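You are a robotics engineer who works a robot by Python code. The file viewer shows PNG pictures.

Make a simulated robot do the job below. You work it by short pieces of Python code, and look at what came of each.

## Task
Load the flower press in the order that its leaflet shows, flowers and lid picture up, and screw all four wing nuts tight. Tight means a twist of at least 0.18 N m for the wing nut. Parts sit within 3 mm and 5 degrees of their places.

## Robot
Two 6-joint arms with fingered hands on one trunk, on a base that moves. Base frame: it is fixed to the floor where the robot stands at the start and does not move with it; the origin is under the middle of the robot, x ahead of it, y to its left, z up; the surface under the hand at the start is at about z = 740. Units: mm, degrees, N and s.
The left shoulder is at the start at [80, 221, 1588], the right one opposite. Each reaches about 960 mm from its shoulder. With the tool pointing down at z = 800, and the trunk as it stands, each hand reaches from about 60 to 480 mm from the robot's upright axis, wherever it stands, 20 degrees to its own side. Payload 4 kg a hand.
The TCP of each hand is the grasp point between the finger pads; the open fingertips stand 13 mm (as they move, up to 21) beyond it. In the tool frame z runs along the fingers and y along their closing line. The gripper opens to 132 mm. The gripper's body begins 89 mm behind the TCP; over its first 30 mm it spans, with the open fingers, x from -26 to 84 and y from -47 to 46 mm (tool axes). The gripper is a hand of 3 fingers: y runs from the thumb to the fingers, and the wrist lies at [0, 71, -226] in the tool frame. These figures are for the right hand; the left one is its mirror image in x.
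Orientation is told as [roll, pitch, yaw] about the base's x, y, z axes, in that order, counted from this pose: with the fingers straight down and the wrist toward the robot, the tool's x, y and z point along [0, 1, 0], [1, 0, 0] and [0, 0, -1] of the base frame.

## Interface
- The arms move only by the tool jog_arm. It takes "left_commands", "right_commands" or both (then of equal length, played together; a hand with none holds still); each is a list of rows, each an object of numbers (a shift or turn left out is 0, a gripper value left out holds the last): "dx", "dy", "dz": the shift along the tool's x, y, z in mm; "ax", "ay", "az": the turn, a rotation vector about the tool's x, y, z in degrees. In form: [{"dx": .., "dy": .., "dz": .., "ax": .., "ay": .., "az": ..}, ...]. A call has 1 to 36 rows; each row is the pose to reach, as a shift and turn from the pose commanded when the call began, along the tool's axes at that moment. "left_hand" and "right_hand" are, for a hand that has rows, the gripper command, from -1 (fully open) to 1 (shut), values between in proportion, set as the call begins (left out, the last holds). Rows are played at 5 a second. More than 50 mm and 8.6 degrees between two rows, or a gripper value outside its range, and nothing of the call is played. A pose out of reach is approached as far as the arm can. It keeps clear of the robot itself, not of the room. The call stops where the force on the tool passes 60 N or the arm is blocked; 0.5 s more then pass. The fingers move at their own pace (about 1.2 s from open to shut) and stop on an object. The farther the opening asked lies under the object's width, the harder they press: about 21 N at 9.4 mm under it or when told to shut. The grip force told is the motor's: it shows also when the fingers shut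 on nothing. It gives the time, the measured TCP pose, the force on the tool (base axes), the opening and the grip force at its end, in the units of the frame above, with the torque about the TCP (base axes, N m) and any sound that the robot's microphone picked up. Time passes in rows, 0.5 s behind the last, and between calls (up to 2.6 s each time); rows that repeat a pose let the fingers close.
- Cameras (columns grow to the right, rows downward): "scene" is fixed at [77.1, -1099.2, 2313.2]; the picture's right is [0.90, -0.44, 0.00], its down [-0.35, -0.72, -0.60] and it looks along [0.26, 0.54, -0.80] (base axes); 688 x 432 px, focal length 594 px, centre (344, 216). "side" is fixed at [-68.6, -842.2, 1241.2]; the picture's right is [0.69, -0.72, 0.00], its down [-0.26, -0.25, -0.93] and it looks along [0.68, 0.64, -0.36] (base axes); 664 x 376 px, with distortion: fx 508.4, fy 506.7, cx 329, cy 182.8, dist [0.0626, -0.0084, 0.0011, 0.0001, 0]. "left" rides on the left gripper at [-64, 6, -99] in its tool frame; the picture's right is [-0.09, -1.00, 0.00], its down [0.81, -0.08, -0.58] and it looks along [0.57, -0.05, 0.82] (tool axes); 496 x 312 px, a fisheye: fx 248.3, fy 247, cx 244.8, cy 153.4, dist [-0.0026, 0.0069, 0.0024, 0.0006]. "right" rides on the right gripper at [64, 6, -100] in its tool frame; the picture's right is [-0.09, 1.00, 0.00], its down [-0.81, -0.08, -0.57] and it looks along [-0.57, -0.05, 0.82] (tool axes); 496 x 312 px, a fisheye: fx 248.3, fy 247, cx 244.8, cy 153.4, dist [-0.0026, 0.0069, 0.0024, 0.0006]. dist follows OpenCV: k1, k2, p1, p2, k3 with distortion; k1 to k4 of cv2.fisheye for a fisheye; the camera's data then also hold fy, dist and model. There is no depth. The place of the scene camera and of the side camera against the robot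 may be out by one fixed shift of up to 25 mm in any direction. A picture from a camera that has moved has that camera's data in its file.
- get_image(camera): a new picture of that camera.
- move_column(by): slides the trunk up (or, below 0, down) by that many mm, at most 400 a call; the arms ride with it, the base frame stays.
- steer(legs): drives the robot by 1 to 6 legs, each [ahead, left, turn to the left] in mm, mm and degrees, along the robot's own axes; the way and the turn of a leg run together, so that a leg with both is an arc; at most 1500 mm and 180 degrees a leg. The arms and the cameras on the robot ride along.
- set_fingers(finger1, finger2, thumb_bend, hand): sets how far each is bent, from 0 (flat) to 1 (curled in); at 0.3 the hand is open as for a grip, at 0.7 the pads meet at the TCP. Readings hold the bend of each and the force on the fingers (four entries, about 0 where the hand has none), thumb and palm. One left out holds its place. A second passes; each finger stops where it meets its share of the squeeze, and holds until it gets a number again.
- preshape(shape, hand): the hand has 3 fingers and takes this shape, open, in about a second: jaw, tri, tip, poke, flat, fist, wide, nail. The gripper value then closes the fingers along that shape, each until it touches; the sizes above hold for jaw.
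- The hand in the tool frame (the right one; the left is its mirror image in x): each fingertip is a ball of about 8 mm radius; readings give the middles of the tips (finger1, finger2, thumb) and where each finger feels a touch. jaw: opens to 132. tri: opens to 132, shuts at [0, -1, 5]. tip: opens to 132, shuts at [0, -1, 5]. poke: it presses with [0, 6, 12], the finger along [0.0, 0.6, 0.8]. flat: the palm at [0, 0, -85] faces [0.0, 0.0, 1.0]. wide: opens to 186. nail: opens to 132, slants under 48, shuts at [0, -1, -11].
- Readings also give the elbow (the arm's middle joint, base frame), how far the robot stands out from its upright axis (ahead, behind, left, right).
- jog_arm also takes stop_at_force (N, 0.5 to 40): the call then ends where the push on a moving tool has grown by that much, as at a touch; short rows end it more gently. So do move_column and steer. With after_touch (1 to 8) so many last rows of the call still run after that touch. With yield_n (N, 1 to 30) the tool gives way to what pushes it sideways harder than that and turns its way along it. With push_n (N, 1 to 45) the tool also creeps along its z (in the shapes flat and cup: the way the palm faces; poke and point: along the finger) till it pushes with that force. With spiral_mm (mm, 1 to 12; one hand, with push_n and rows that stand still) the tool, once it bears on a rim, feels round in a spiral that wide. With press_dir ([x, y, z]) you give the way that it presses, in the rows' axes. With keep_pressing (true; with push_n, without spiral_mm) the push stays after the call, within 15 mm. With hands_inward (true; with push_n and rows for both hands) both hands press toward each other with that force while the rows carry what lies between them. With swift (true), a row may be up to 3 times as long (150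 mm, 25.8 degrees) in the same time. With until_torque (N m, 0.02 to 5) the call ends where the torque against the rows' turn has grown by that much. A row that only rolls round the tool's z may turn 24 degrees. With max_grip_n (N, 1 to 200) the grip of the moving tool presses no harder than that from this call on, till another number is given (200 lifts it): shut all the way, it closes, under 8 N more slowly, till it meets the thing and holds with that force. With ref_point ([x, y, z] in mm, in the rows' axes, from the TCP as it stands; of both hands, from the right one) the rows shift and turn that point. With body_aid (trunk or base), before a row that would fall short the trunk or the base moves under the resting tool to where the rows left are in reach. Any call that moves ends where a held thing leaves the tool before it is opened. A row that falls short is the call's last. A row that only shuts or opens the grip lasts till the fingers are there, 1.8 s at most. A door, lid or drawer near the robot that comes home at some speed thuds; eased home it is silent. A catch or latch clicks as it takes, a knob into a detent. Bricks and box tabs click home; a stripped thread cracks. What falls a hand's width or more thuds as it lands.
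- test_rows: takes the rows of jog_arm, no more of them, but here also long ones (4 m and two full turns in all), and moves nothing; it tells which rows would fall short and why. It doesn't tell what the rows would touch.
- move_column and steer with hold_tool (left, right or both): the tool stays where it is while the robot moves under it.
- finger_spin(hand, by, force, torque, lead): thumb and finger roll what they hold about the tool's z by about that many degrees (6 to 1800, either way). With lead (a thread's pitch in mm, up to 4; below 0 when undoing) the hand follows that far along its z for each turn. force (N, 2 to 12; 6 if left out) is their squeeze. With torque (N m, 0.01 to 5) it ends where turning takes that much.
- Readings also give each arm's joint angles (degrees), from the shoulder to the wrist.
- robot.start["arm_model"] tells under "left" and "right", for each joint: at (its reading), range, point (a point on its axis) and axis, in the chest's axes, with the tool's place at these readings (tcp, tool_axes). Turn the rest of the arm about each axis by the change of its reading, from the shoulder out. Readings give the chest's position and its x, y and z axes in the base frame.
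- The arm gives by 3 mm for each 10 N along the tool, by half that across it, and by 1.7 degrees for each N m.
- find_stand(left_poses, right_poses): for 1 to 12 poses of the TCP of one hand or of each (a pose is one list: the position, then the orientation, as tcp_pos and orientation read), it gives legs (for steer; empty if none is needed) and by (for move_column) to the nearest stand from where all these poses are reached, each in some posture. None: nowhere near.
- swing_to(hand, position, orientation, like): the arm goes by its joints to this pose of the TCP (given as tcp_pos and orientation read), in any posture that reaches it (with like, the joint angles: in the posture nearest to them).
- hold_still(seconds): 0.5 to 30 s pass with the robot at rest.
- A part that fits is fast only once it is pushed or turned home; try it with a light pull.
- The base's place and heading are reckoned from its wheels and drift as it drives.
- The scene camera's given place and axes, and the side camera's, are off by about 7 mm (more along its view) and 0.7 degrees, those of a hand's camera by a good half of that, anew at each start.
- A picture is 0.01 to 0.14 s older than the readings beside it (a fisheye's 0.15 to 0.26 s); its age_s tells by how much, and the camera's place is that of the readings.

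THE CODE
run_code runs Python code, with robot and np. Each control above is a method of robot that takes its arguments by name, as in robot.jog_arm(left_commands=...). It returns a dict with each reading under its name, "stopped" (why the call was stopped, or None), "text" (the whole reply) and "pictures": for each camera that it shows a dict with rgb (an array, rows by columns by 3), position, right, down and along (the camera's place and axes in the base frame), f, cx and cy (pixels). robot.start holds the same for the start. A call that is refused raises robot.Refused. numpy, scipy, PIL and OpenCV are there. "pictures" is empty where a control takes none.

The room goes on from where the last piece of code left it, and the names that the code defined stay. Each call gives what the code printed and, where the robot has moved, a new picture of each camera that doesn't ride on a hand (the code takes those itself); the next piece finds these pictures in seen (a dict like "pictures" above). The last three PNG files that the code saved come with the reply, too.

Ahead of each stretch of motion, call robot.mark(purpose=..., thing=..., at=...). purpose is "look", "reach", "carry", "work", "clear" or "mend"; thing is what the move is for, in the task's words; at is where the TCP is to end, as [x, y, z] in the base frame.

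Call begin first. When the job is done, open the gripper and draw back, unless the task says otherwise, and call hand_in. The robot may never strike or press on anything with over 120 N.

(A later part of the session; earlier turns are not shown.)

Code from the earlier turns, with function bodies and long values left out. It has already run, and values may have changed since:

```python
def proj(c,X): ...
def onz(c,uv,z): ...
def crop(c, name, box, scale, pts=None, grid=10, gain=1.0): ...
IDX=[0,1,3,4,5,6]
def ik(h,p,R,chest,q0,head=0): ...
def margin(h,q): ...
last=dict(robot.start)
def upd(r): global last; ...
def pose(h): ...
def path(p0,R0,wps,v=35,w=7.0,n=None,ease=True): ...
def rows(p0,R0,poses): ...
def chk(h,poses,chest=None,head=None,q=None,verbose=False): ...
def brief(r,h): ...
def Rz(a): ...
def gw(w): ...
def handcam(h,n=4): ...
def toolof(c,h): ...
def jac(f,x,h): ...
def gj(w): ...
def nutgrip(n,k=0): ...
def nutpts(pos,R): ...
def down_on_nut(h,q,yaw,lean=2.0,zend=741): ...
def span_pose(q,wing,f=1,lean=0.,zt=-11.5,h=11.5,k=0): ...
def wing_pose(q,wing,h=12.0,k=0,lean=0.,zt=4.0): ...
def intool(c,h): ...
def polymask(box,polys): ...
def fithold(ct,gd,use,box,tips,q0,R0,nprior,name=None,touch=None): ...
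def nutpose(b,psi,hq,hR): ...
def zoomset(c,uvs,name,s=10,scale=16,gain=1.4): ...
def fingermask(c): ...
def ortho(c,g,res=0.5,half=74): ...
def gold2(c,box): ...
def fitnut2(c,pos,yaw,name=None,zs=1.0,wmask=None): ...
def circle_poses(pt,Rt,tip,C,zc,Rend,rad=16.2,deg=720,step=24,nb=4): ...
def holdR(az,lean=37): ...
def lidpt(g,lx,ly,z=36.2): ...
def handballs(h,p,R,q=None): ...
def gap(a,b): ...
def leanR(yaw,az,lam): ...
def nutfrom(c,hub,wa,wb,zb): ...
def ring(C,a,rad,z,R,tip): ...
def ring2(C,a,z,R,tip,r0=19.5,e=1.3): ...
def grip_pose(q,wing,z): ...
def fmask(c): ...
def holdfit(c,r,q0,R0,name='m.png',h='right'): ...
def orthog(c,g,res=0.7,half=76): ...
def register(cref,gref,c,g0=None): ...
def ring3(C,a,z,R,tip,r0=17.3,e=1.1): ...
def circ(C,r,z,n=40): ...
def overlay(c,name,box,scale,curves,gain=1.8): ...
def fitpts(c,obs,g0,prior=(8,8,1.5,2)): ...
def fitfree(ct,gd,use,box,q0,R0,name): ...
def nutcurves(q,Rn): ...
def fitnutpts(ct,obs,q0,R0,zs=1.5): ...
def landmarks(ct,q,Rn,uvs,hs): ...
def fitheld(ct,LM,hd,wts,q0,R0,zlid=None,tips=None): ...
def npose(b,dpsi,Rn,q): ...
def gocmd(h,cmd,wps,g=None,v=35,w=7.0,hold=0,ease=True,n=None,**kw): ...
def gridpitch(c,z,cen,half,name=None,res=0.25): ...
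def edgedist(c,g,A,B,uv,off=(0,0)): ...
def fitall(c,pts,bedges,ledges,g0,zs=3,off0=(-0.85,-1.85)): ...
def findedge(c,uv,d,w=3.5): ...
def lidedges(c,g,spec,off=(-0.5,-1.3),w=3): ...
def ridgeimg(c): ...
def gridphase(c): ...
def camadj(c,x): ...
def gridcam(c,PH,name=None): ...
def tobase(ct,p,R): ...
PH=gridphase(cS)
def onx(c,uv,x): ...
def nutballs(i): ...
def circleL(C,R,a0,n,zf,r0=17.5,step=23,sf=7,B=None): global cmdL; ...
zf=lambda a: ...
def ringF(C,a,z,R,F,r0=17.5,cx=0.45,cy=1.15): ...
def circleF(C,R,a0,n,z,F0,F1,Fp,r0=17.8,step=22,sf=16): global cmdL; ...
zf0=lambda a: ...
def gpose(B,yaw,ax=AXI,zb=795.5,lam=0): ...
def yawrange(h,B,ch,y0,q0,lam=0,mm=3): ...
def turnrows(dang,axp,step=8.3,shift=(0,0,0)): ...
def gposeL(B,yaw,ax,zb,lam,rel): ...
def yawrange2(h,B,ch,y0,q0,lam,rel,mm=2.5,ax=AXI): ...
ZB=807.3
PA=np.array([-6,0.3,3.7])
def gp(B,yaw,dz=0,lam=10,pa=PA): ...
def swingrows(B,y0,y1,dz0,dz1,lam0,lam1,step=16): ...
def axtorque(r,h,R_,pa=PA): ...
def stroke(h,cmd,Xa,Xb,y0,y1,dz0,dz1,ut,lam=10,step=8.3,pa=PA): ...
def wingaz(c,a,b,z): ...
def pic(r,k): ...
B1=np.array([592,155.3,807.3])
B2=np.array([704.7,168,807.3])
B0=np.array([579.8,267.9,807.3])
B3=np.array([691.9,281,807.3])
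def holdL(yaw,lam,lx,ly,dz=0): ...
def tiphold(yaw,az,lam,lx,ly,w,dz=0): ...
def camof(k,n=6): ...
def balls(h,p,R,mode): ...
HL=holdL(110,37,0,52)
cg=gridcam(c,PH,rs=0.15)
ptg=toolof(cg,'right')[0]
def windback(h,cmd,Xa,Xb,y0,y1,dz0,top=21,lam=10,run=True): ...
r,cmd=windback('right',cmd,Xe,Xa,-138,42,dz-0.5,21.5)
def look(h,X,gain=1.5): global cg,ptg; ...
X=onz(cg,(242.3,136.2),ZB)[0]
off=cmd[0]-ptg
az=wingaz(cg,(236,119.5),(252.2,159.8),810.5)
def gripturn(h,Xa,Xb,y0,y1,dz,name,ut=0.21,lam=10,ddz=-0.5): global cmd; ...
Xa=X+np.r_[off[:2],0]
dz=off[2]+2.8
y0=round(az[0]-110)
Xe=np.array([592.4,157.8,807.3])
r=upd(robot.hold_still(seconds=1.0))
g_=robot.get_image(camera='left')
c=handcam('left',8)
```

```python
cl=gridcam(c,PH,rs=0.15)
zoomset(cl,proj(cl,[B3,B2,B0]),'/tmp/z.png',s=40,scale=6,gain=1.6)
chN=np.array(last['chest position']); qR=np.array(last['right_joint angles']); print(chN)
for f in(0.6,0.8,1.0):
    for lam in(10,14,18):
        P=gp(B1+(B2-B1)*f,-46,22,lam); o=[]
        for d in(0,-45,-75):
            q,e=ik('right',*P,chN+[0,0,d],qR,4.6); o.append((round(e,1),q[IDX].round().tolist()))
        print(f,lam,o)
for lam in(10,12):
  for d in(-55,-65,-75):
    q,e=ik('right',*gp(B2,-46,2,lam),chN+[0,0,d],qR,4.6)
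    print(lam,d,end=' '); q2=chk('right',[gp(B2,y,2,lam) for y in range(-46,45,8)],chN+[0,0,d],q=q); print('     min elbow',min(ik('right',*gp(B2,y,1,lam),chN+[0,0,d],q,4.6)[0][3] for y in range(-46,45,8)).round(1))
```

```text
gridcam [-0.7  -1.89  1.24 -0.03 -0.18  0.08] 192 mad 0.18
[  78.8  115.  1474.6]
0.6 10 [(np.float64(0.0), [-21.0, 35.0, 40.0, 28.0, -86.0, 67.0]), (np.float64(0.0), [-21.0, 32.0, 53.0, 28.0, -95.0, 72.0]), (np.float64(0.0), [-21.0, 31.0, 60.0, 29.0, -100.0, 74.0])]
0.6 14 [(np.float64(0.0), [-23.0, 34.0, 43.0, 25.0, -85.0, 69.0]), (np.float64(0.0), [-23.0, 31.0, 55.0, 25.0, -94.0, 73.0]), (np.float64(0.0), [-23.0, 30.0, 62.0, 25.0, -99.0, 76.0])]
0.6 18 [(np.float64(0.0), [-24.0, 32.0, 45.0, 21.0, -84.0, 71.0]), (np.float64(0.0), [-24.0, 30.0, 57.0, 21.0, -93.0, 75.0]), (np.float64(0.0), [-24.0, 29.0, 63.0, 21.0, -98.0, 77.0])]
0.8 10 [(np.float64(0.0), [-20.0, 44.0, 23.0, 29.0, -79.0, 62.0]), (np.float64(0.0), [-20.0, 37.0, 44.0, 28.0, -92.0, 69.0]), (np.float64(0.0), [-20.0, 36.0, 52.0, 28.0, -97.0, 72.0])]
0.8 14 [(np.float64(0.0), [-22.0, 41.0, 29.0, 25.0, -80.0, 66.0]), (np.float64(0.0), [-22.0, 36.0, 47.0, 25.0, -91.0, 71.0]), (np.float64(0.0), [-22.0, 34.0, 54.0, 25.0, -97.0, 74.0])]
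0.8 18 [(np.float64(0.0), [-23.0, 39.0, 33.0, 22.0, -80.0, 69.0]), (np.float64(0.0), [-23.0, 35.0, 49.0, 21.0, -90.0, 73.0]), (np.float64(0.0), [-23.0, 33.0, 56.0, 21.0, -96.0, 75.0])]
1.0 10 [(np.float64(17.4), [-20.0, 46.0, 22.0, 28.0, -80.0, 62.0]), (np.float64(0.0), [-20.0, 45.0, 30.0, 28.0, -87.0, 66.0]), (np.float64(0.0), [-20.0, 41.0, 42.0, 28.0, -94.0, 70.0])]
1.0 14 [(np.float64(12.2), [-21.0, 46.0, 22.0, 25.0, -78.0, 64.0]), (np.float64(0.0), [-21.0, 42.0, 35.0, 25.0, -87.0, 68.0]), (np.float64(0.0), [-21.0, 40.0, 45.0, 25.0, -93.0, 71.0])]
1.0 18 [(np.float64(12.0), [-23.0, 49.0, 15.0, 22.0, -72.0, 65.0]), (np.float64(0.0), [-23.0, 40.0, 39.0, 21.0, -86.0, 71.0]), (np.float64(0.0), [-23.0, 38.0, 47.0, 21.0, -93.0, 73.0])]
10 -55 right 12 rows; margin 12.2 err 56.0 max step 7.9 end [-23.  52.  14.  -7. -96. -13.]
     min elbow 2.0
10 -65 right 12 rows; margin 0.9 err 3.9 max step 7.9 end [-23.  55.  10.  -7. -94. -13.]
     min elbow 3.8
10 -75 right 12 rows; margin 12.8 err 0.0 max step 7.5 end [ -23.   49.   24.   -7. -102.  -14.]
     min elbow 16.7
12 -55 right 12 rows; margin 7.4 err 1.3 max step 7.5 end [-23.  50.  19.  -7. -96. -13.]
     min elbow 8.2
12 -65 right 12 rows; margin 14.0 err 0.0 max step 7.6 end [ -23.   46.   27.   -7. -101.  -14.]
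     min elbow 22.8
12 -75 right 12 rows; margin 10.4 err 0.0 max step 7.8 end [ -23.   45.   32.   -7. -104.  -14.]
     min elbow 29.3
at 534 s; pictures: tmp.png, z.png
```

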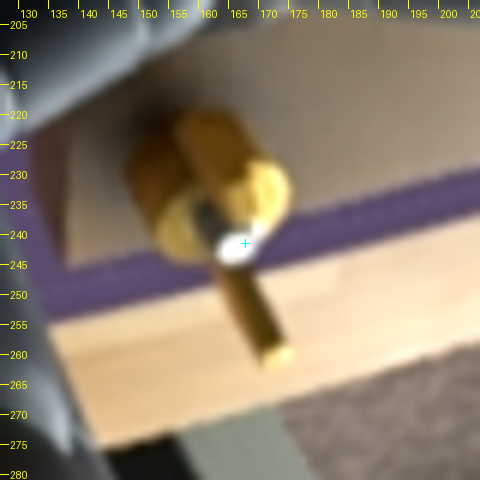

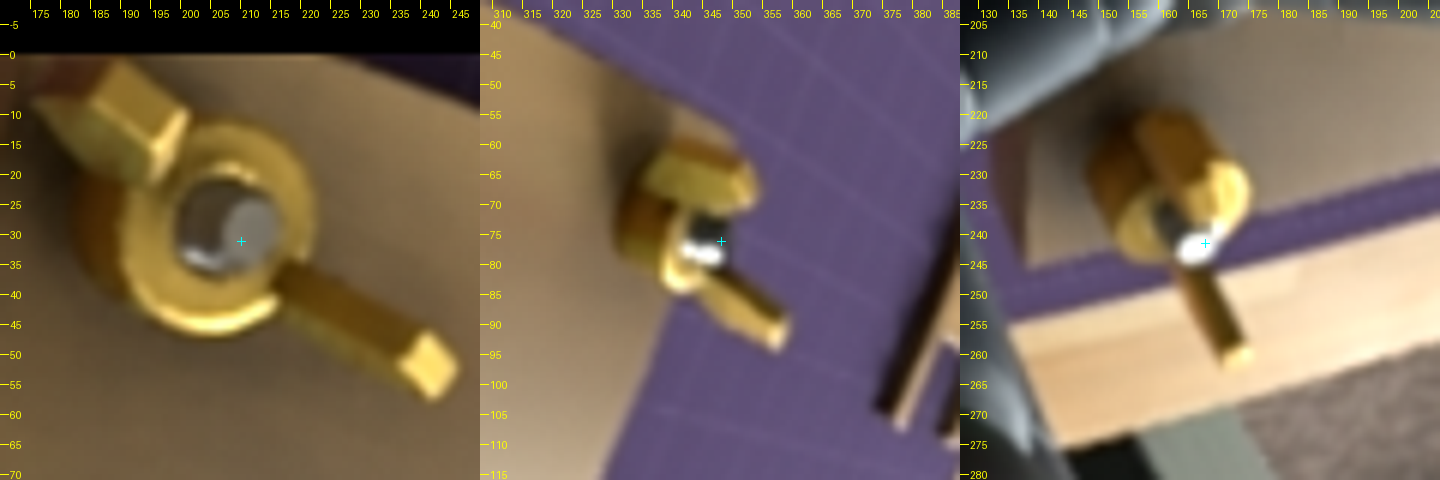

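```python
az=wingaz(cl,(351.2,67.5),(357.6,91.5),812); print(az, onz(cl,(346.3,77),ZB).round(1), 'B3',wingaz(cl,(192,7),(241.3,52),811.3),'B0',wingaz(cl,(168.5,230.5),(173,260.3),811.3))
pR,RR=pose('right'); B2e=np.array([705.2,169.5,807.3])
ps=[(pR+[0,0,z],RR) for z in(0.8,3,9,16)]
mid=gp(B1+(B2e-B1)*0.7+[0,-8,0],-44,23)
ps+=path(*ps[-1],[(pR+[14,-6,21],leanR(-20,160,10)),mid],v=22)
print([int(gap(balls('right',*p,15),balls('left',*pose('left'),'poke'))) for p in ps]); chk('right',ps)
print([int((lambda b:(b[0][:,2]-b[1]).min())(balls('right',*b,15))) for b in ps])
q,e=ik('left',*pose('left'),chN+[0,0,-80],last['left_joint angles'],4.6); print(q.round(),e)
```

```text
(65.9, 28.1) [[703.4 170.2 807.3]] B3 (71.7, 28.4) B0 (17.5, 30.5)
[16, 17, 19, 22, 23, 24, 28, 37, 43, 33, 29]
right 11 rows; margin 11.3 err 0.0 max step 5.2 end [-20.  38.  35.  28. -85.  63.]
[795, 798, 804, 811, 814, 816, 816, 816, 815, 815, 815]
[  6.  13.   0.  68.  78. -79.  83.] 0.0014810226724928774
at 534 s; pictures: none, as the robot has not moved
```

```python
ps=[(pR+[0,0,z],RR) for z in(0.8,3,9,17)]
ps+=path(*ps[-1],[(pR+[12,-5,23],leanR(-20,160,10)),mid],v=22)
robot.mark(purpose='reach',thing='far-right wing nut',at=gp(B2e,-45,21)[0].round().tolist())
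r=upd(robot.jog_arm(right_commands=rows(pR,RR,ps),right_hand=gw(14))); brief(r,'right'); print(r['left_ft_force'],r.get('sound'))
if r['stopped'] is None:
    r=upd(robot.move_column(by=-80,hold_tool='both')); brief(r,'right'); brief(r,'left'); print(r['chest position'],r.get('left_still pressing with'))
    if r['stopped'] is None:
        r,cmd=gocmd('right',pose('right'),[gp(B2e,-45,21.5)],v=18)
look('right',B2e)
```

```text
right t 537.6 stop None pos [675.4, 161.1, 833.5] ori [-0.1, -9.8, -44.1] F [-0.3, 0.6, 1.2] T [-0.01, 0.04, 0.05] open 14.3 grip 0.2 ff [0.0, 0.0, 0.1, 0.0, 0.1, 0.0] q [-19.9, 35.6, 0.0, 40.1, 27.9, -87.8, 64.8]
[-1.5, -1.1, 24.0] None
right t 539.7 stop None pos [674.8, 161.3, 834.5] ori [-0.1, -9.8, -44.1] F [-0.1, 0.2, 0.4] T [0.01, 0.01, 0.01] open 14.3 grip 0.0 ff [0.0, 0.0, 0.0, 0.2, 0.1, 0.0] q [-20.0, 31.5, 0.0, 60.8, 28.5, -102.4, 72.6]
left t 539.7 stop None pos [648.6, 244.8, 808.7] ori [-0.4, 36.3, 109.8] F [1.7, -1.1, 23.3] T [0.57, 0.24, -0.02] open 0.0 grip 0.0 ff [0.0, 0.0, 0.0, 0.1, 0.2, 0.0] q [5.8, 11.9, 0.0, 69.9, 77.7, -78.9, 83.9]
[79.3, 115.5, 1394.2] 25
right t 541.2 stop None pos [708.9, 174.5, 832.4] ori [0.0, -10.4, -45.0] F [0.6, -1.3, 0.3] T [0.0, 0.0, 0.02] open 14.3 grip 0.0 ff [0.0, 0.1, 0.0, 0.0, 0.0, 0.1] q [-19.8, 39.4, 0.0, 46.9, 27.8, -96.5, 70.5]
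  gridcam [-0.74 -1.11 -0.37  0.1  -0.04 -0.19] 547 mad 0.09
grid tcp [708.2 173.7 831.8] cmd [708.8 174.4 832.4]
at 541 s; pictures: scene, side, a.png
```

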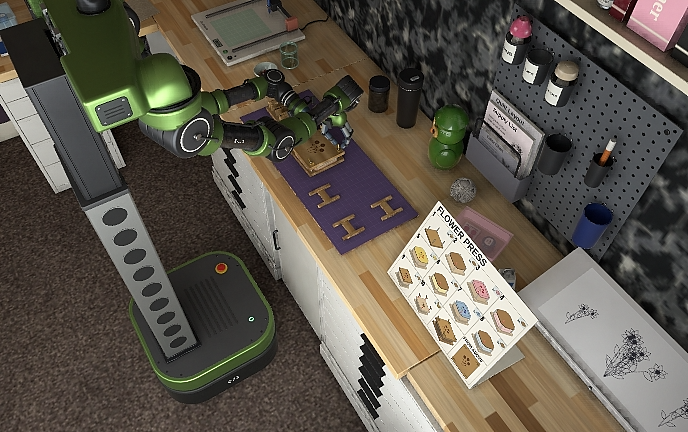

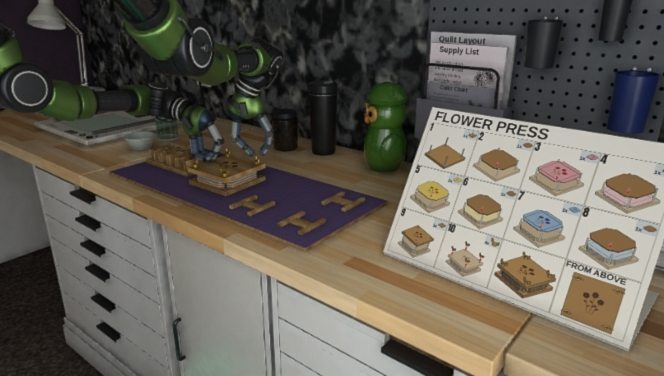

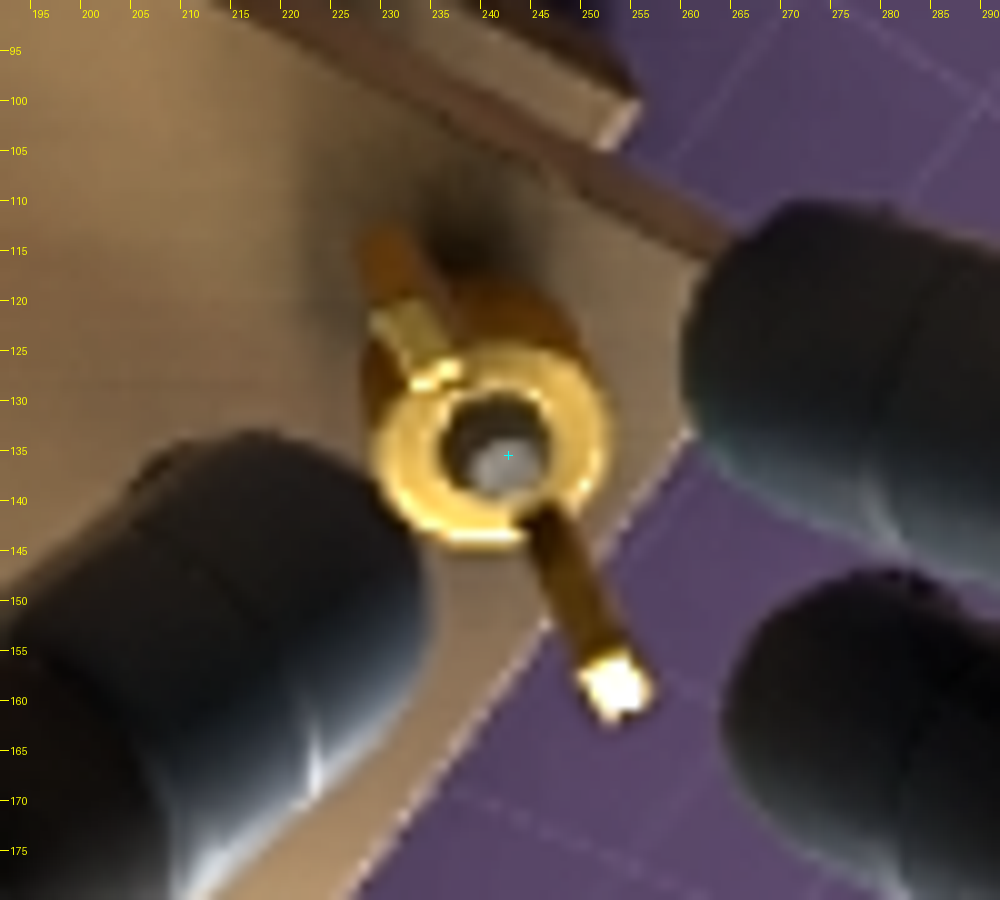

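```python
X=onz(cg,(242.4,136.4),ZB)[0]; off=cmd[0]-ptg; az=wingaz(cg,(232,120.8),(254.5,160),811); print(X.round(1),off.round(1),az)
Xa=X+np.r_[off[:2],0]; dz=off[2]+3.0; y0=round(az[0]-110); print(y0)
chk('right',[gp(Xa,y,dz) for y in np.linspace(y0,-143,14)])
Xe=Xa.copy()
r=gripturn('right',Xa,Xe,y0,-143,dz,'far-right wing nut')
look('right',X)
```

```text
[704.6 169.4 807.3] [0.6 0.7 0.6] (64.5, 31.2)
-46
right 14 rows; margin 5.1 err 0.0 max step 9.8 end [-21.  32.  57.   7. -59. 167.]
right t 542.6 stop None pos [709.3, 173.4, 813.8] ori [0.0, -10.4, -46.1] F [-0.8, 0.2, -0.2] T [0.0, 0.01, -0.03] open 14.3 grip 0.1 ff [0.1, 0.0, 0.0, 0.0, 0.1, 0.0] q [-19.8, 40.4, 0.0, 41.9, 27.8, -92.6, 69.5]
right t 544.1 stop None pos [709.6, 173.6, 813.7] ori [0.0, -10.5, -46.1] F [0.8, 0.4, 0.0] T [0.0, 0.04, 0.04] open 6.2 grip 15.4 ff [2.3, 4.1, 0.0, 0.0, 7.1, 0.1] q [-19.9, 40.5, 0.0, 41.8, 27.8, -92.6, 69.4]
[[11.6, 3.6, 2.8], [-12.6, 7.1, 4.9], [-0.2, -10.9, 1.9]] [[10.1, -2.7, 2.3], [-13.7, 3.1, 5.2], [0.5, -5.1, 5.4]]
right t 547.4 stop None pos [710.1, 164.3, 813.3] ori [0.1, -10.0, -143.2] F [-2.3, -2.3, 3.1] T [0.02, 0.14, 0.09] open 5.7 grip 21.1 ff [7.2, 14.8, 0.1, 0.1, 15.3, 0.0] q [-21.1, 30.3, 0.0, 59.3, 6.1, -60.3, 167.4]
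  axis torque 0.07 holder [1.1, 0.1, 24.2] [0.58, 0.25, -0.05] [[11.6, 3.6, 2.8], [-12.0, 6.7, 3.6], [-0.5, -9.6, 1.9]] None
  gridcam [ 0.44 -0.04  0.3   0.04  0.05  0.28] 903 mad 0.17
grid tcp [709.4 164.4 813.9] cmd [709.6 165.9 814. ]
at 547 s; pictures: scene, side, a.png
```

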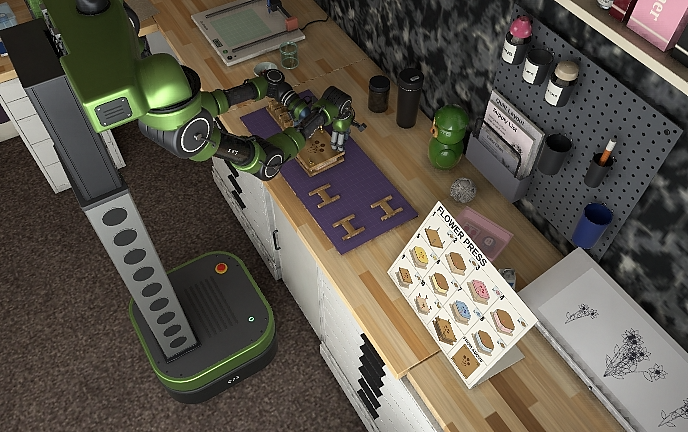

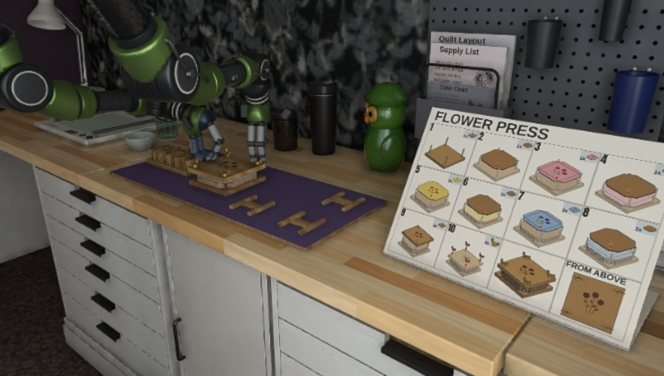

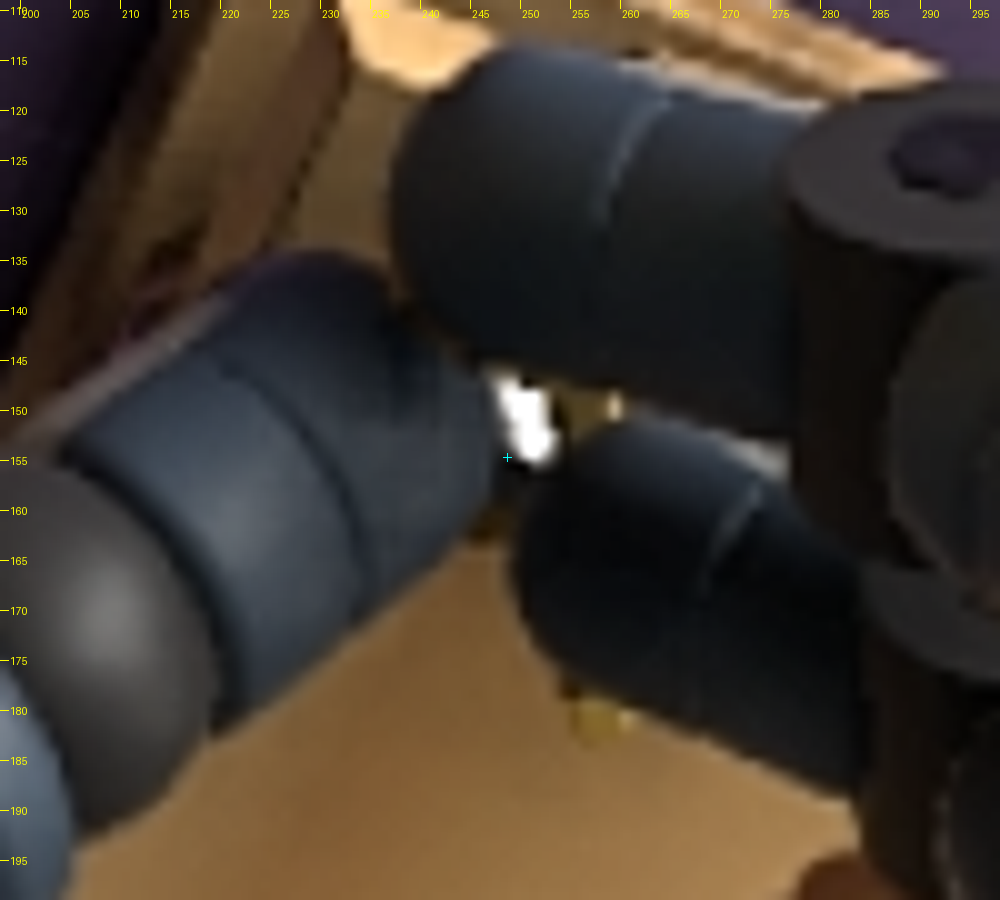

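```python
robot.mark(purpose='reach',thing='far-right wing nut (new grip for the next half turn)',at=gp(Xa,32,21.5)[0].round().tolist())
r,cmd=windback('right',cmd,Xe,Xa,-143,32,dz-0.5,21.5)
look('right',X)
```

```text
right 17 rows; margin 4.5 err 0.0 max step 17.9 end [ -23.   46.   35.   -2. -110.   -5.]
[75, 75, 77, 76, 77, 76, 70, 56, 39, 25, 19, 24, 37, 35, 24, 24, 26]
right t 552.8 stop None pos [701.6, 176.6, 832.8] ori [0.0, -10.1, 31.8] F [0.0, -0.2, 0.6] T [0.0, -0.05, 0.03] open 13.7 grip 0.1 ff [0.0, 0.0, 0.0, 0.0, 0.0, 0.1] q [-23.0, 43.5, 0.0, 39.4, -2.1, -112.6, -4.2]
[-0.5, -1.1, 23.9] None
  gridcam [ 0.63  0.01 -0.08  0.06  0.02 -0.64] 688 mad 0.15
grid tcp [701.9 175.2 832.3] cmd [701.3 174.7 832.4]
at 553 s; pictures: scene, side, a.png
```

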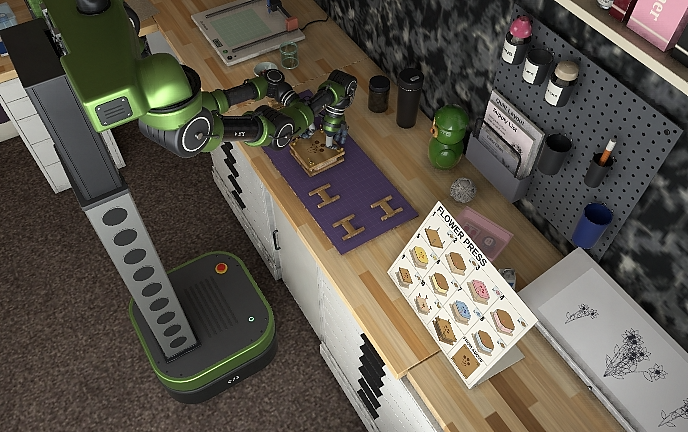

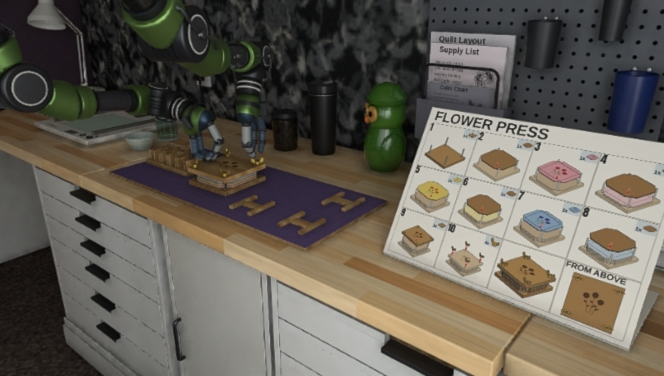

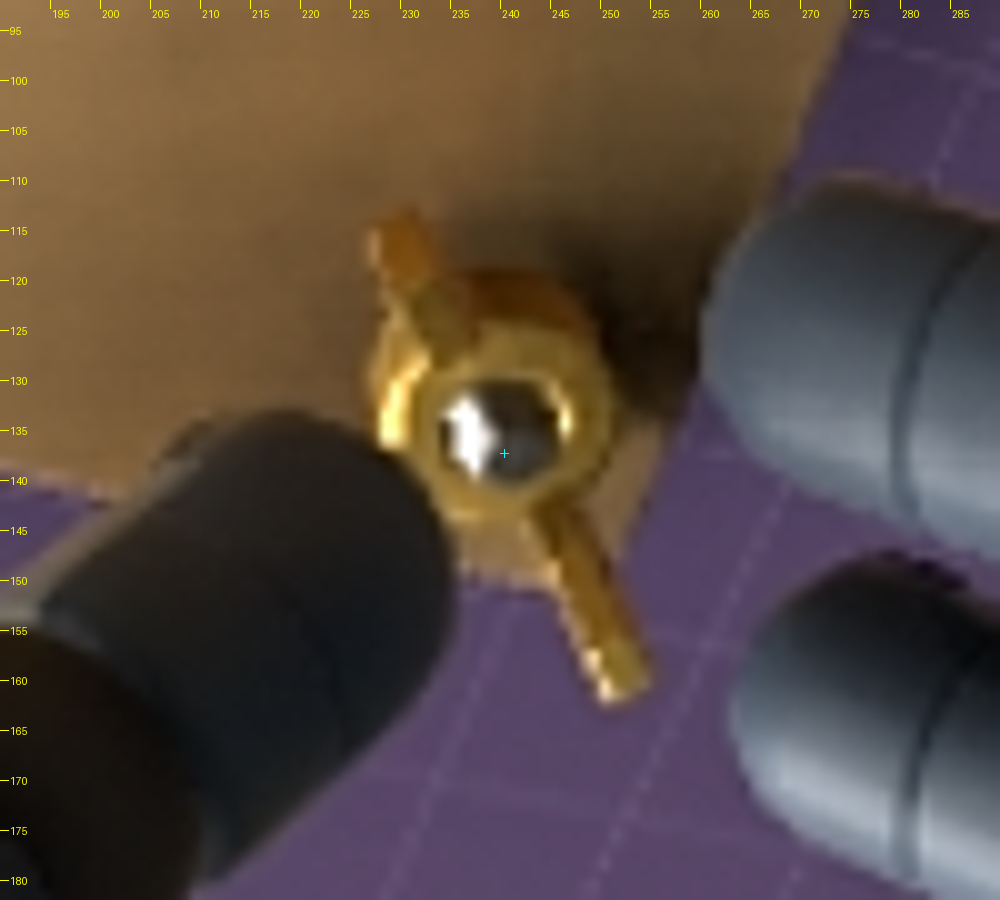

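```python
X=onz(cg,(240.4,136.9),ZB)[0]; off=cmd[0]-ptg; az=wingaz(cg,(231.5,121),(252.5,161),811); print(X.round(1),off.round(1),az)
Xa=X+np.r_[off[:2],0]; dz=off[2]+2.8; y0=round(az[0]-110); print(y0)
chk('right',[gp(Xa,y,dz) for y in np.linspace(y0,-143,22)])
Xe=np.array([705.4,170.6,807.3])
r=gripturn('right',Xa,Xe,y0,-143,dz,'far-right wing nut')
if r['stopped'] and 'torque' in r['stopped']:
    r=upd(robot.hold_still(seconds=1.0)); brief(r,'right'); print(axtorque(r,'right',pose('right')[1]),r.get('right_mean force'),r['right_fingertips'],r.get('right_touch'),r['left_ft_force'],r['left_wrist_torque'])
look('right',X)
```

```text
[704.4 169.7 807.3] [-0.7 -0.5  0. ] (138.9, 31.4)
29
right 22 rows; margin 4.8 err 0.0 max step 11.1 end [-21.  31.  58.   6. -60. 167.]
right t 554.7 stop None pos [701.5, 173.8, 812.9] ori [-0.1, -10.3, 28.9] F [-0.1, -0.2, 0.7] T [0.02, 0.02, 0.04] open 14.4 grip 0.1 ff [0.1, 0.0, 0.0, 0.1, 1.1, 0.0] q [-22.9, 45.0, 0.0, 33.3, -0.6, -108.1, -1.2]
right t 556.8 stop None pos [700.3, 175.0, 812.6] ori [0.0, -10.0, 29.1] F [-2.9, 0.6, -0.1] T [-0.01, 0.04, 0.04] open 6.0 grip 20.7 ff [6.5, 8.9, 0.0, 0.1, 17.9, 0.0] q [-22.9, 44.9, 0.0, 33.4, -0.7, -108.2, -1.3]
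[[12.0, 4.1, 3.0], [-12.0, 11.3, 4.9], [-0.6, -8.1, 2.2]] [[10.1, -2.9, 2.1], [-12.6, 7.8, 4.5], [1.0, -3.0, 3.9]]
right t 559.9 stop stopped in row 14 (right hand): the torque grew by the amount asked; the commanded pose is now the measured one pos [709.0, 176.7, 812.8] ori [-0.2, -10.0, -63.1] F [-1.6, 3.0, -0.4] T [0.03, 0.03, 0.3] open 6.2 grip 20.4 ff [5.1, 14.6, 0.0, 0.0, 21.9, 0.0] q [-19.6, 38.3, 0.0, 45.6, 30.1, -86.1, 84.8]
  axis torque 0.321 holder [0.7, -1.1, 25.5] [0.64, 0.26, 0.02] [[12.4, 1.2, 1.7], [-11.6, 13.3, 4.8], [0.1, -9.8, 3.0]] None
right t 560.9 stop None pos [709.0, 176.7, 812.7] ori [-0.3, -10.0, -62.7] F [0.0, 3.1, 0.8] T [0.02, 0.03, 0.33] open 6.2 grip 20.8 ff [5.1, 14.9, 0.0, 0.1, 21.9, 0.0] q [-19.6, 38.3, 0.0, 45.5, 30.1, -86.2, 84.6]
0.3452556134449448 [-0.43, 2.85, 0.07] [[12.4, 1.2, 1.7], [-11.6, 13.3, 4.8], [0.1, -9.8, 3.0]] [[9.1, -4.6, 0.8], [-14.0, 8.1, 4.1], [3.2, -3.3, 1.9]] [1.2, -1.3, 24.9] [0.62, 0.24, -0.06]
  gridcam [-0.24 -1.12 -0.01  0.17 -0.13 -0.18] 725 mad 0.18
grid tcp [708.6 174.7 812.9] cmd [709.8 166.4 813.2]
at 561 s; pictures: scene, side, a.png
```

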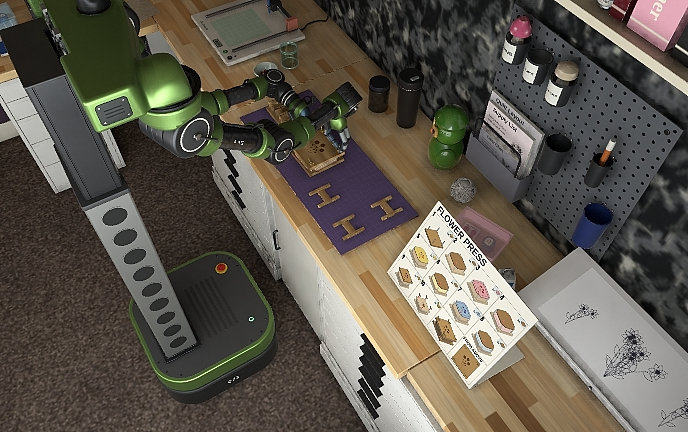

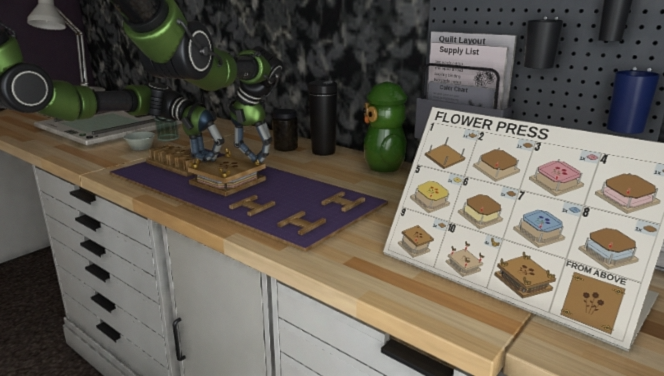

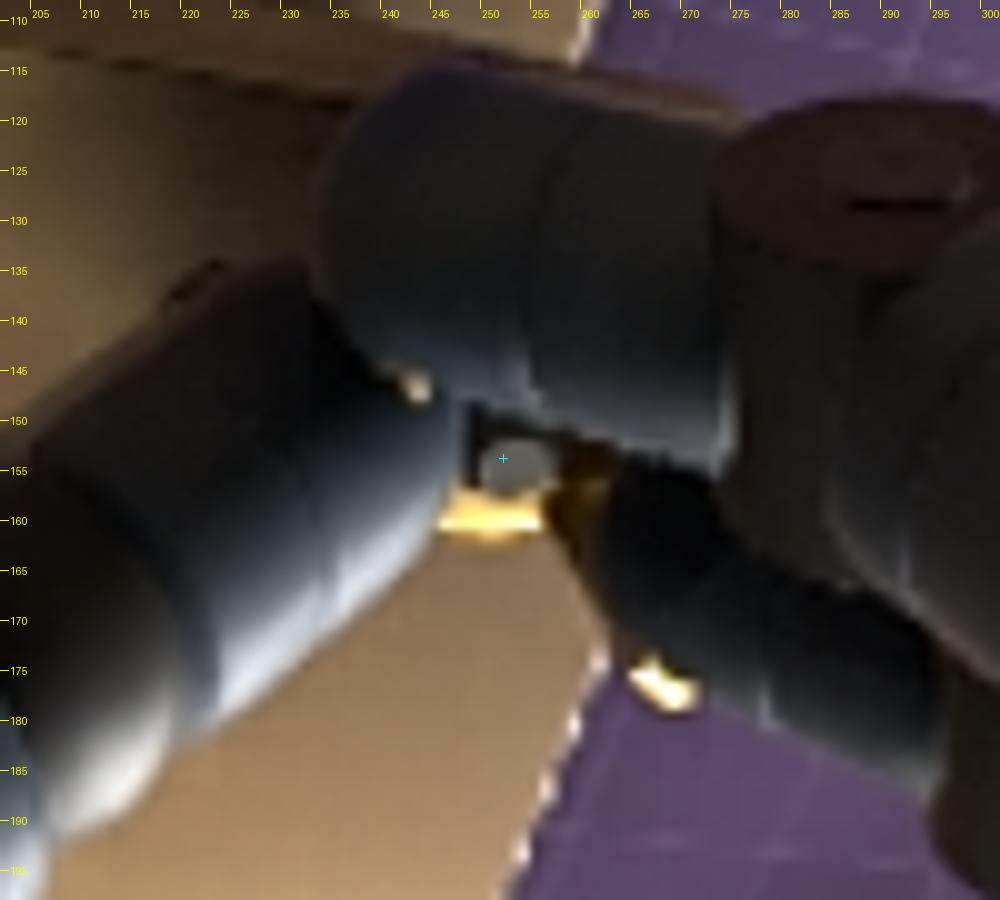

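```python
c=handcam('left',10); cl=gridcam(c,PH,rs=0.15)
zoomset(cl,proj(cl,[B3,B0]),'/tmp/z.png',s=40,scale=8,gain=1.6)
chN=np.array(last['chest position']); qL=np.array(last['left_joint angles']); qR=np.array(last['right_joint angles'])
Xr=np.array([705.2,171,807.3])
RH=gp(Xr,-50,2); br=balls('right',*RH,6)
for name,B,ys in(('B0',B0,(88,-92)),('B3',B3,(143,-37))):
    for y0 in ys:
        for d in(0,30,60):
            ch=chN+[0,0,d]; q=qL.copy()
            for t in np.linspace(0,1,12): q,e=ik('left',*gp(B,110+(y0-110)*t,22),ch,q,4.6)
            o=[(round(e,1),round(margin('left',q)),q[IDX].round().tolist())]
            for y in(y0,y0-30,y0-60):
                q,e=ik('left',*gp(B,y,2),ch,q,4.6); o.append((round(e,1),round(margin('left',q)),round(q[3])))
            print(name,y0,d,o)
        print('   gaps',[int(gap(balls('left',*gp(B,y,z),14),br)) for y,z in((y0,22),(y0,2),(y0-20,2),(y0-40,2),(y0-60,2))])
```

```text
gridcam [-0.22 -1.05  1.18 -0.02 -0.18  0.03] 175 mad 0.18
B0 88 0 [(np.float64(0.0), 16, [-10.0, 9.0, 94.0, 30.0, -99.0, 99.0]), (np.float64(0.0), 19, 91), (np.float64(0.0), 4, 87), (np.float64(0.0), -7, 85)]
B0 88 30 [(np.float64(0.0), 20, [-10.0, 9.0, 89.0, 30.0, -95.0, 97.0]), (np.float64(0.0), 23, 86), (np.float64(0.0), 9, 82), (np.float64(0.0), -2, 79)]
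B0 88 60 [(np.float64(0.0), 24, [-10.0, 9.0, 84.0, 30.0, -91.0, 94.0]), (np.float64(0.0), 27, 80), (np.float64(0.0), 13, 77), (np.float64(0.0), 3, 74)]
   gaps [11, 17, 10, 18, 36]
B0 -92 0 [(np.float64(0.0), 9, [-17.0, 12.0, 90.0, -31.0, -106.0, -87.0]), (np.float64(0.0), 12, 87), (np.float64(0.0), 26, 90), (np.float64(0.0), 33, 93)]
B0 -92 30 [(np.float64(0.0), 14, [-17.0, 12.0, 85.0, -30.0, -101.0, -84.0]), (np.float64(0.0), 17, 82), (np.float64(0.0), 31, 85), (np.float64(0.0), 35, 88)]
B0 -92 60 [(np.float64(0.0), 18, [-17.0, 12.0, 80.0, -30.0, -97.0, -82.0]), (np.float64(0.0), 21, 76), (np.float64(0.0), 35, 79), (np.float64(0.0), 36, 82)]
   gaps [29, 23, 32, 31, 23]
B3 143 0 [(np.float64(0.0), 26, [-9.0, 23.0, 73.0, 16.0, -71.0, 146.0]), (np.float64(0.0), 27, 70), (np.float64(0.0), 36, 67), (np.float64(0.0), 22, 63)]
B3 143 30 [(np.float64(0.0), 27, [-9.0, 24.0, 68.0, 17.0, -67.0, 145.0]), (np.float64(0.0), 29, 64), (np.float64(0.0), 41, 61), (np.float64(0.0), 27, 56)]
B3 143 60 [(np.float64(0.0), 29, [-10.0, 24.0, 62.0, 18.0, -61.0, 143.0]), (np.float64(0.0), 31, 57), (np.float64(0.0), 46, 54), (np.float64(0.0), 33, 48)]
   gaps [-24, -27, -33, -35, -32]
B3 -37 0 [(np.float64(0.0), -1, [-12.0, 34.0, 55.0, -16.0, -116.0, -34.0]), (np.float64(0.0), 3, 51), (np.float64(0.0), 12, 54), (np.float64(0.0), 24, 59)]
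B3 -37 30 [(np.float64(0.0), 5, [-12.0, 35.0, 48.0, -15.0, -110.0, -32.0]), (np.float64(0.0), 9, 43), (np.float64(0.0), 18, 47), (np.float64(0.0), 29, 52)]
B3 -37 60 [(np.float64(0.0), 12, [-12.0, 38.0, 39.0, -15.0, -103.0, -30.0]), (np.float64(0.0), 18, 30), (np.float64(0.0), 25, 36), (np.float64(0.0), 35, 43)]
   gaps [-8, -18, -26, -32, -34]
at 561 s; pictures: tmp.png, z.png
```

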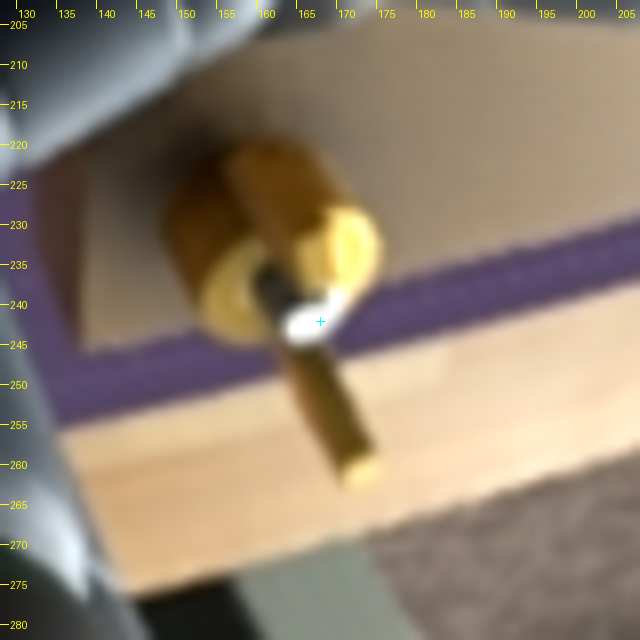

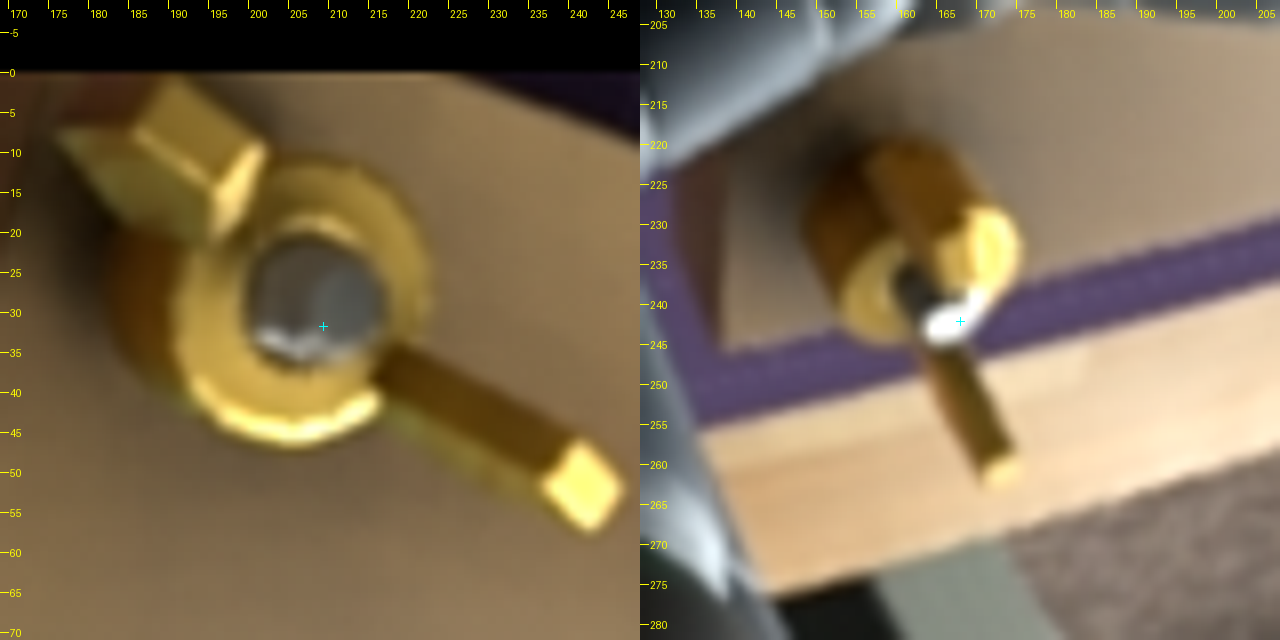

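```python
cr=cg
print('B2 wing',wingaz(cr,(253.6,154.6),(268.3,176.5),809.5))
for yl in(143,-37):
    for yr in(4,):
        print(yl,yr,[[int(gap(balls('left',*gp(B3,yl-a,z),14),balls('right',*gp(B1,yr-b,z),14))) for a,b,z in((0,0,22),(0,0,2),(25,0,2),(50,0,2),(0,25,2),(0,50,2))]])
for d in(50,60,70,80):
    ch=chN+[0,0,d]; o=[]
    for y,z in((4,22),(4,2),(-30,2)):
        q,e=ik('right',*gp(B1,y,z),ch,[-26,22,0,60,10,-110,20],4.6); o.append((round(e,1),round(margin('right',q),1),round(q[3])))
    for y,z,q0 in((143,22,[-9,23,0,73,16,-71,146]),(143,2,[-9,23,0,73,16,-71,146]),(110,2,[-9,23,0,73,16,-71,120]),(-37,2,[-12,35,0,48,-15,-110,-32])):
        q,e=ik('left',*gp(B3,y,z),ch,q0,4.6); o.append((round(e,1),round(margin('left',q),1),round(q[3])))
    print(d,o)
pL,RL=pose('left')
pl=path(pL,RL,[(pL+[-3,4,22],leanR(108,110,35)),gp(B0,88,26)],v=25)
print([int(gap(balls('left',*p,'poke'),br)) for p in pl]); chk('left',pl)
print([int((lambda b:(b[0][:,2]-b[1]).min())(balls('left',*b,'poke'))) for b in pl])
print([int(gap(balls('left',*gp(B0,88,26),w),br)) for w in(14,60,120,180)])
```

```text
B2 wing (50.4, 18.4)
143 4 [[13, 13, 20, 18, 26, 22]]
-37 4 [[19, 19, 6, -6, 2, -14]]
50 [(np.float64(0.0), np.float64(-0.6), 66), (np.float64(0.0), np.float64(3.0), 62), (np.float64(0.0), np.float64(13.4), 65), (np.float64(0.0), np.float64(28.5), 64), (np.float64(0.0), np.float64(29.8), 59), (np.float64(0.0), np.float64(42.6), 56), (np.float64(0.0), np.float64(14.6), 35)]
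60 [(np.float64(0.0), np.float64(1.1), 64), (np.float64(0.0), np.float64(4.8), 60), (np.float64(0.0), np.float64(15.1), 63), (np.float64(0.0), np.float64(29.2), 62), (np.float64(0.0), np.float64(30.6), 57), (np.float64(0.0), np.float64(44.4), 53), (np.float64(0.0), np.float64(17.8), 30)]
70 [(np.float64(0.0), np.float64(3.0), 62), (np.float64(0.0), np.float64(6.8), 57), (np.float64(0.0), np.float64(16.9), 60), (np.float64(0.0), np.float64(29.8), 59), (np.float64(0.0), np.float64(31.4), 54), (np.float64(0.0), np.float64(46.3), 50), (np.float64(0.0), np.float64(20.3), 22)]
80 [(np.float64(0.0), np.float64(4.8), 60), (np.float64(0.0), np.float64(8.8), 55), (np.float64(0.0), np.float64(18.7), 58), (np.float64(0.0), np.float64(30.6), 57), (np.float64(0.0), np.float64(32.2), 51), (np.float64(0.0), np.float64(45.4), 47), (np.float64(2.9), np.float64(17.8), 20)]
[24, 29, 32, 29, 28, 29, 23, 15, 12, 11]
left 10 rows; margin 15.1 err 0.0 max step 6.2 end [ -10.    9.   94.   31. -100.  100.]
[807, 818, 823, 827, 831, 835, 838, 841, 843, 844]
[11, 11, 11, 11]
at 561 s; pictures: none, as the robot has not moved
```

```python
d_=onz(cr,(268.3,176.5),812)[0]-onz(cr,(253.6,154.6),807.3)[0]; print('B2 az',np.degrees(np.arctan2(d_[1],d_[0]))%180,np.linalg.norm(d_[:2]))
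def cmdof(h,R_):
    import re
    t=robot.test_rows(**{h+'_commands':[{}]})['text']; m=re.search(h+r' fingertips at the last pose.*?: (\[\[.*?\]\])',t); T=np.array(eval(m.group(1)))
    return (T-np.array(last[h+'_fingertips'])@R_.T).mean(0),R_
cL=cmdof('left',HL[1]); pR,RR=pose('right'); cR=cmdof('right',RR); print(cL[0].round(1),pL,cR[0].round(1),pR)
def about(p,R,a,sh=(0,0,0)):
    Xc=p+R@PA; Rn=Rz(a)@R; return Xc+np.array(sh)-Rn@PA,Rn
B0e=np.array([580.3,269.3,807.3])
pl=[cL]*2+path(*cL,[(pL+[-2,3,20],leanR(108,110,35)),gp(B0e,88,25)],v=25)
pr=[about(pR,RR,a,(0,0.5*a/13,0)) for a in [6,11]+[13]*(len(pl)-2)]
print([np.round(p).tolist() for p,_ in pl[:5]])
t=robot.test_rows(left_commands=rows(*cL,pl),right_commands=rows(pR,RR,pr)); print(t['text'][:500])
```

```text
B2 az 53.06811987082699 14.608946287132694
[645.7 243.  796.6] [646.9 243.7 808.6] [708.5 174.1 812.5] [709.  176.7 812.7]
[[646.0, 243.0, 797.0], [646.0, 243.0, 797.0], [646.0, 244.0, 810.0], [645.0, 247.0, 829.0], [643.0, 249.0, 831.0]]
every row is in reach
left fingertips at the last pose, as now bent (base frame): [[587.0, 277.0, 862.0], [563.0, 279.0, 862.0], [575.0, 291.0, 857.0]]
right fingertips at the last pose, as now bent (base frame): [[718.0, 183.0, 811.0], [708.0, 157.0, 810.0], [702.0, 183.0, 808.0]]
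at 561 s; pictures: scene, side
```

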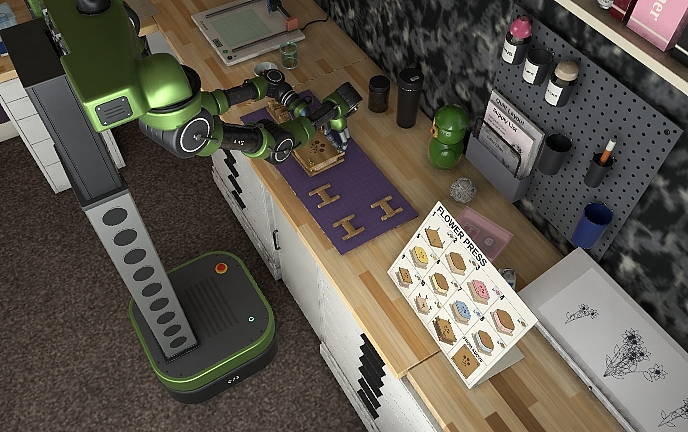

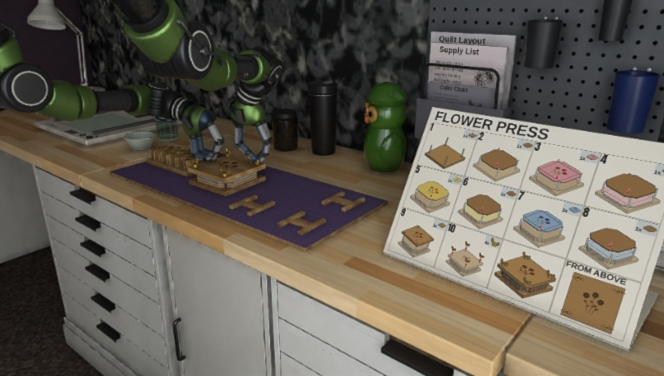

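```python
pr=[about(pR,RR,a,(0,0.8*a/12,0)) for a in [6,10.5]+[12]*(len(pl)-2)]
robot.mark(purpose='reach',thing='near-left wing nut (second round of tightening)',at=pl[-1][0].round().tolist())
r=upd(robot.jog_arm(left_commands=rows(*cL,pl),right_commands=rows(pR,RR,pr))); brief(r,'left'); brief(r,'right'); print(r['right_fingertips'],r.get('sound'))
cmd=pl[-1]
if r['stopped'] is None:
    r=upd(robot.preshape(shape='wide',hand='left')); brief(r,'left'); print(r['right_ft_force'])
look('left',B0e)
```

```text
left t 564.0 stop None pos [574.5, 268.1, 836.2] ori [-0.1, -9.9, 88.2] F [-0.7, -0.3, 0.2] T [0.04, 0.01, 0.03] open 0.0 grip 0.1 ff [0.0, 0.0, 0.0, 0.0, 0.0, 0.0] q [-10.4, 8.5, 0.0, 95.3, 30.5, -99.9, 100.0]
right t 564.0 stop None pos [708.3, 176.3, 813.1] ori [-0.3, -9.9, -51.1] F [-2.1, -2.0, 2.7] T [0.02, -0.01, 0.11] open 6.0 grip 21.0 ff [7.3, 9.8, 0.0, 0.1, 18.6, 0.0] q [-19.8, 39.7, 0.0, 43.3, 29.0, -91.0, 74.2]
[[11.7, 2.9, 2.8], [-11.5, 10.2, 3.9], [-0.3, -7.6, 1.9]] None
left t 565.0 stop None pos [574.5, 268.0, 836.2] ori [-0.1, -9.9, 88.1] F [0.1, 0.4, -0.2] T [-0.03, -0.02, 0.02] open 181.6 grip 0.1 ff [0.1, 0.1, 0.0, 0.0, 0.1, 0.0] q [-10.4, 8.5, 0.0, 95.3, 30.5, -99.9, 100.0]
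[-1.0, -2.4, 3.7]
  gridcam [ 0.43 -1.43  1.03  0.09  0.05 -0.09] 598 mad 0.21
grid tcp [574.3 266.6 837. ] cmd [574.3 268.6 835.9]
at 565 s; pictures: scene, side, a.png
```

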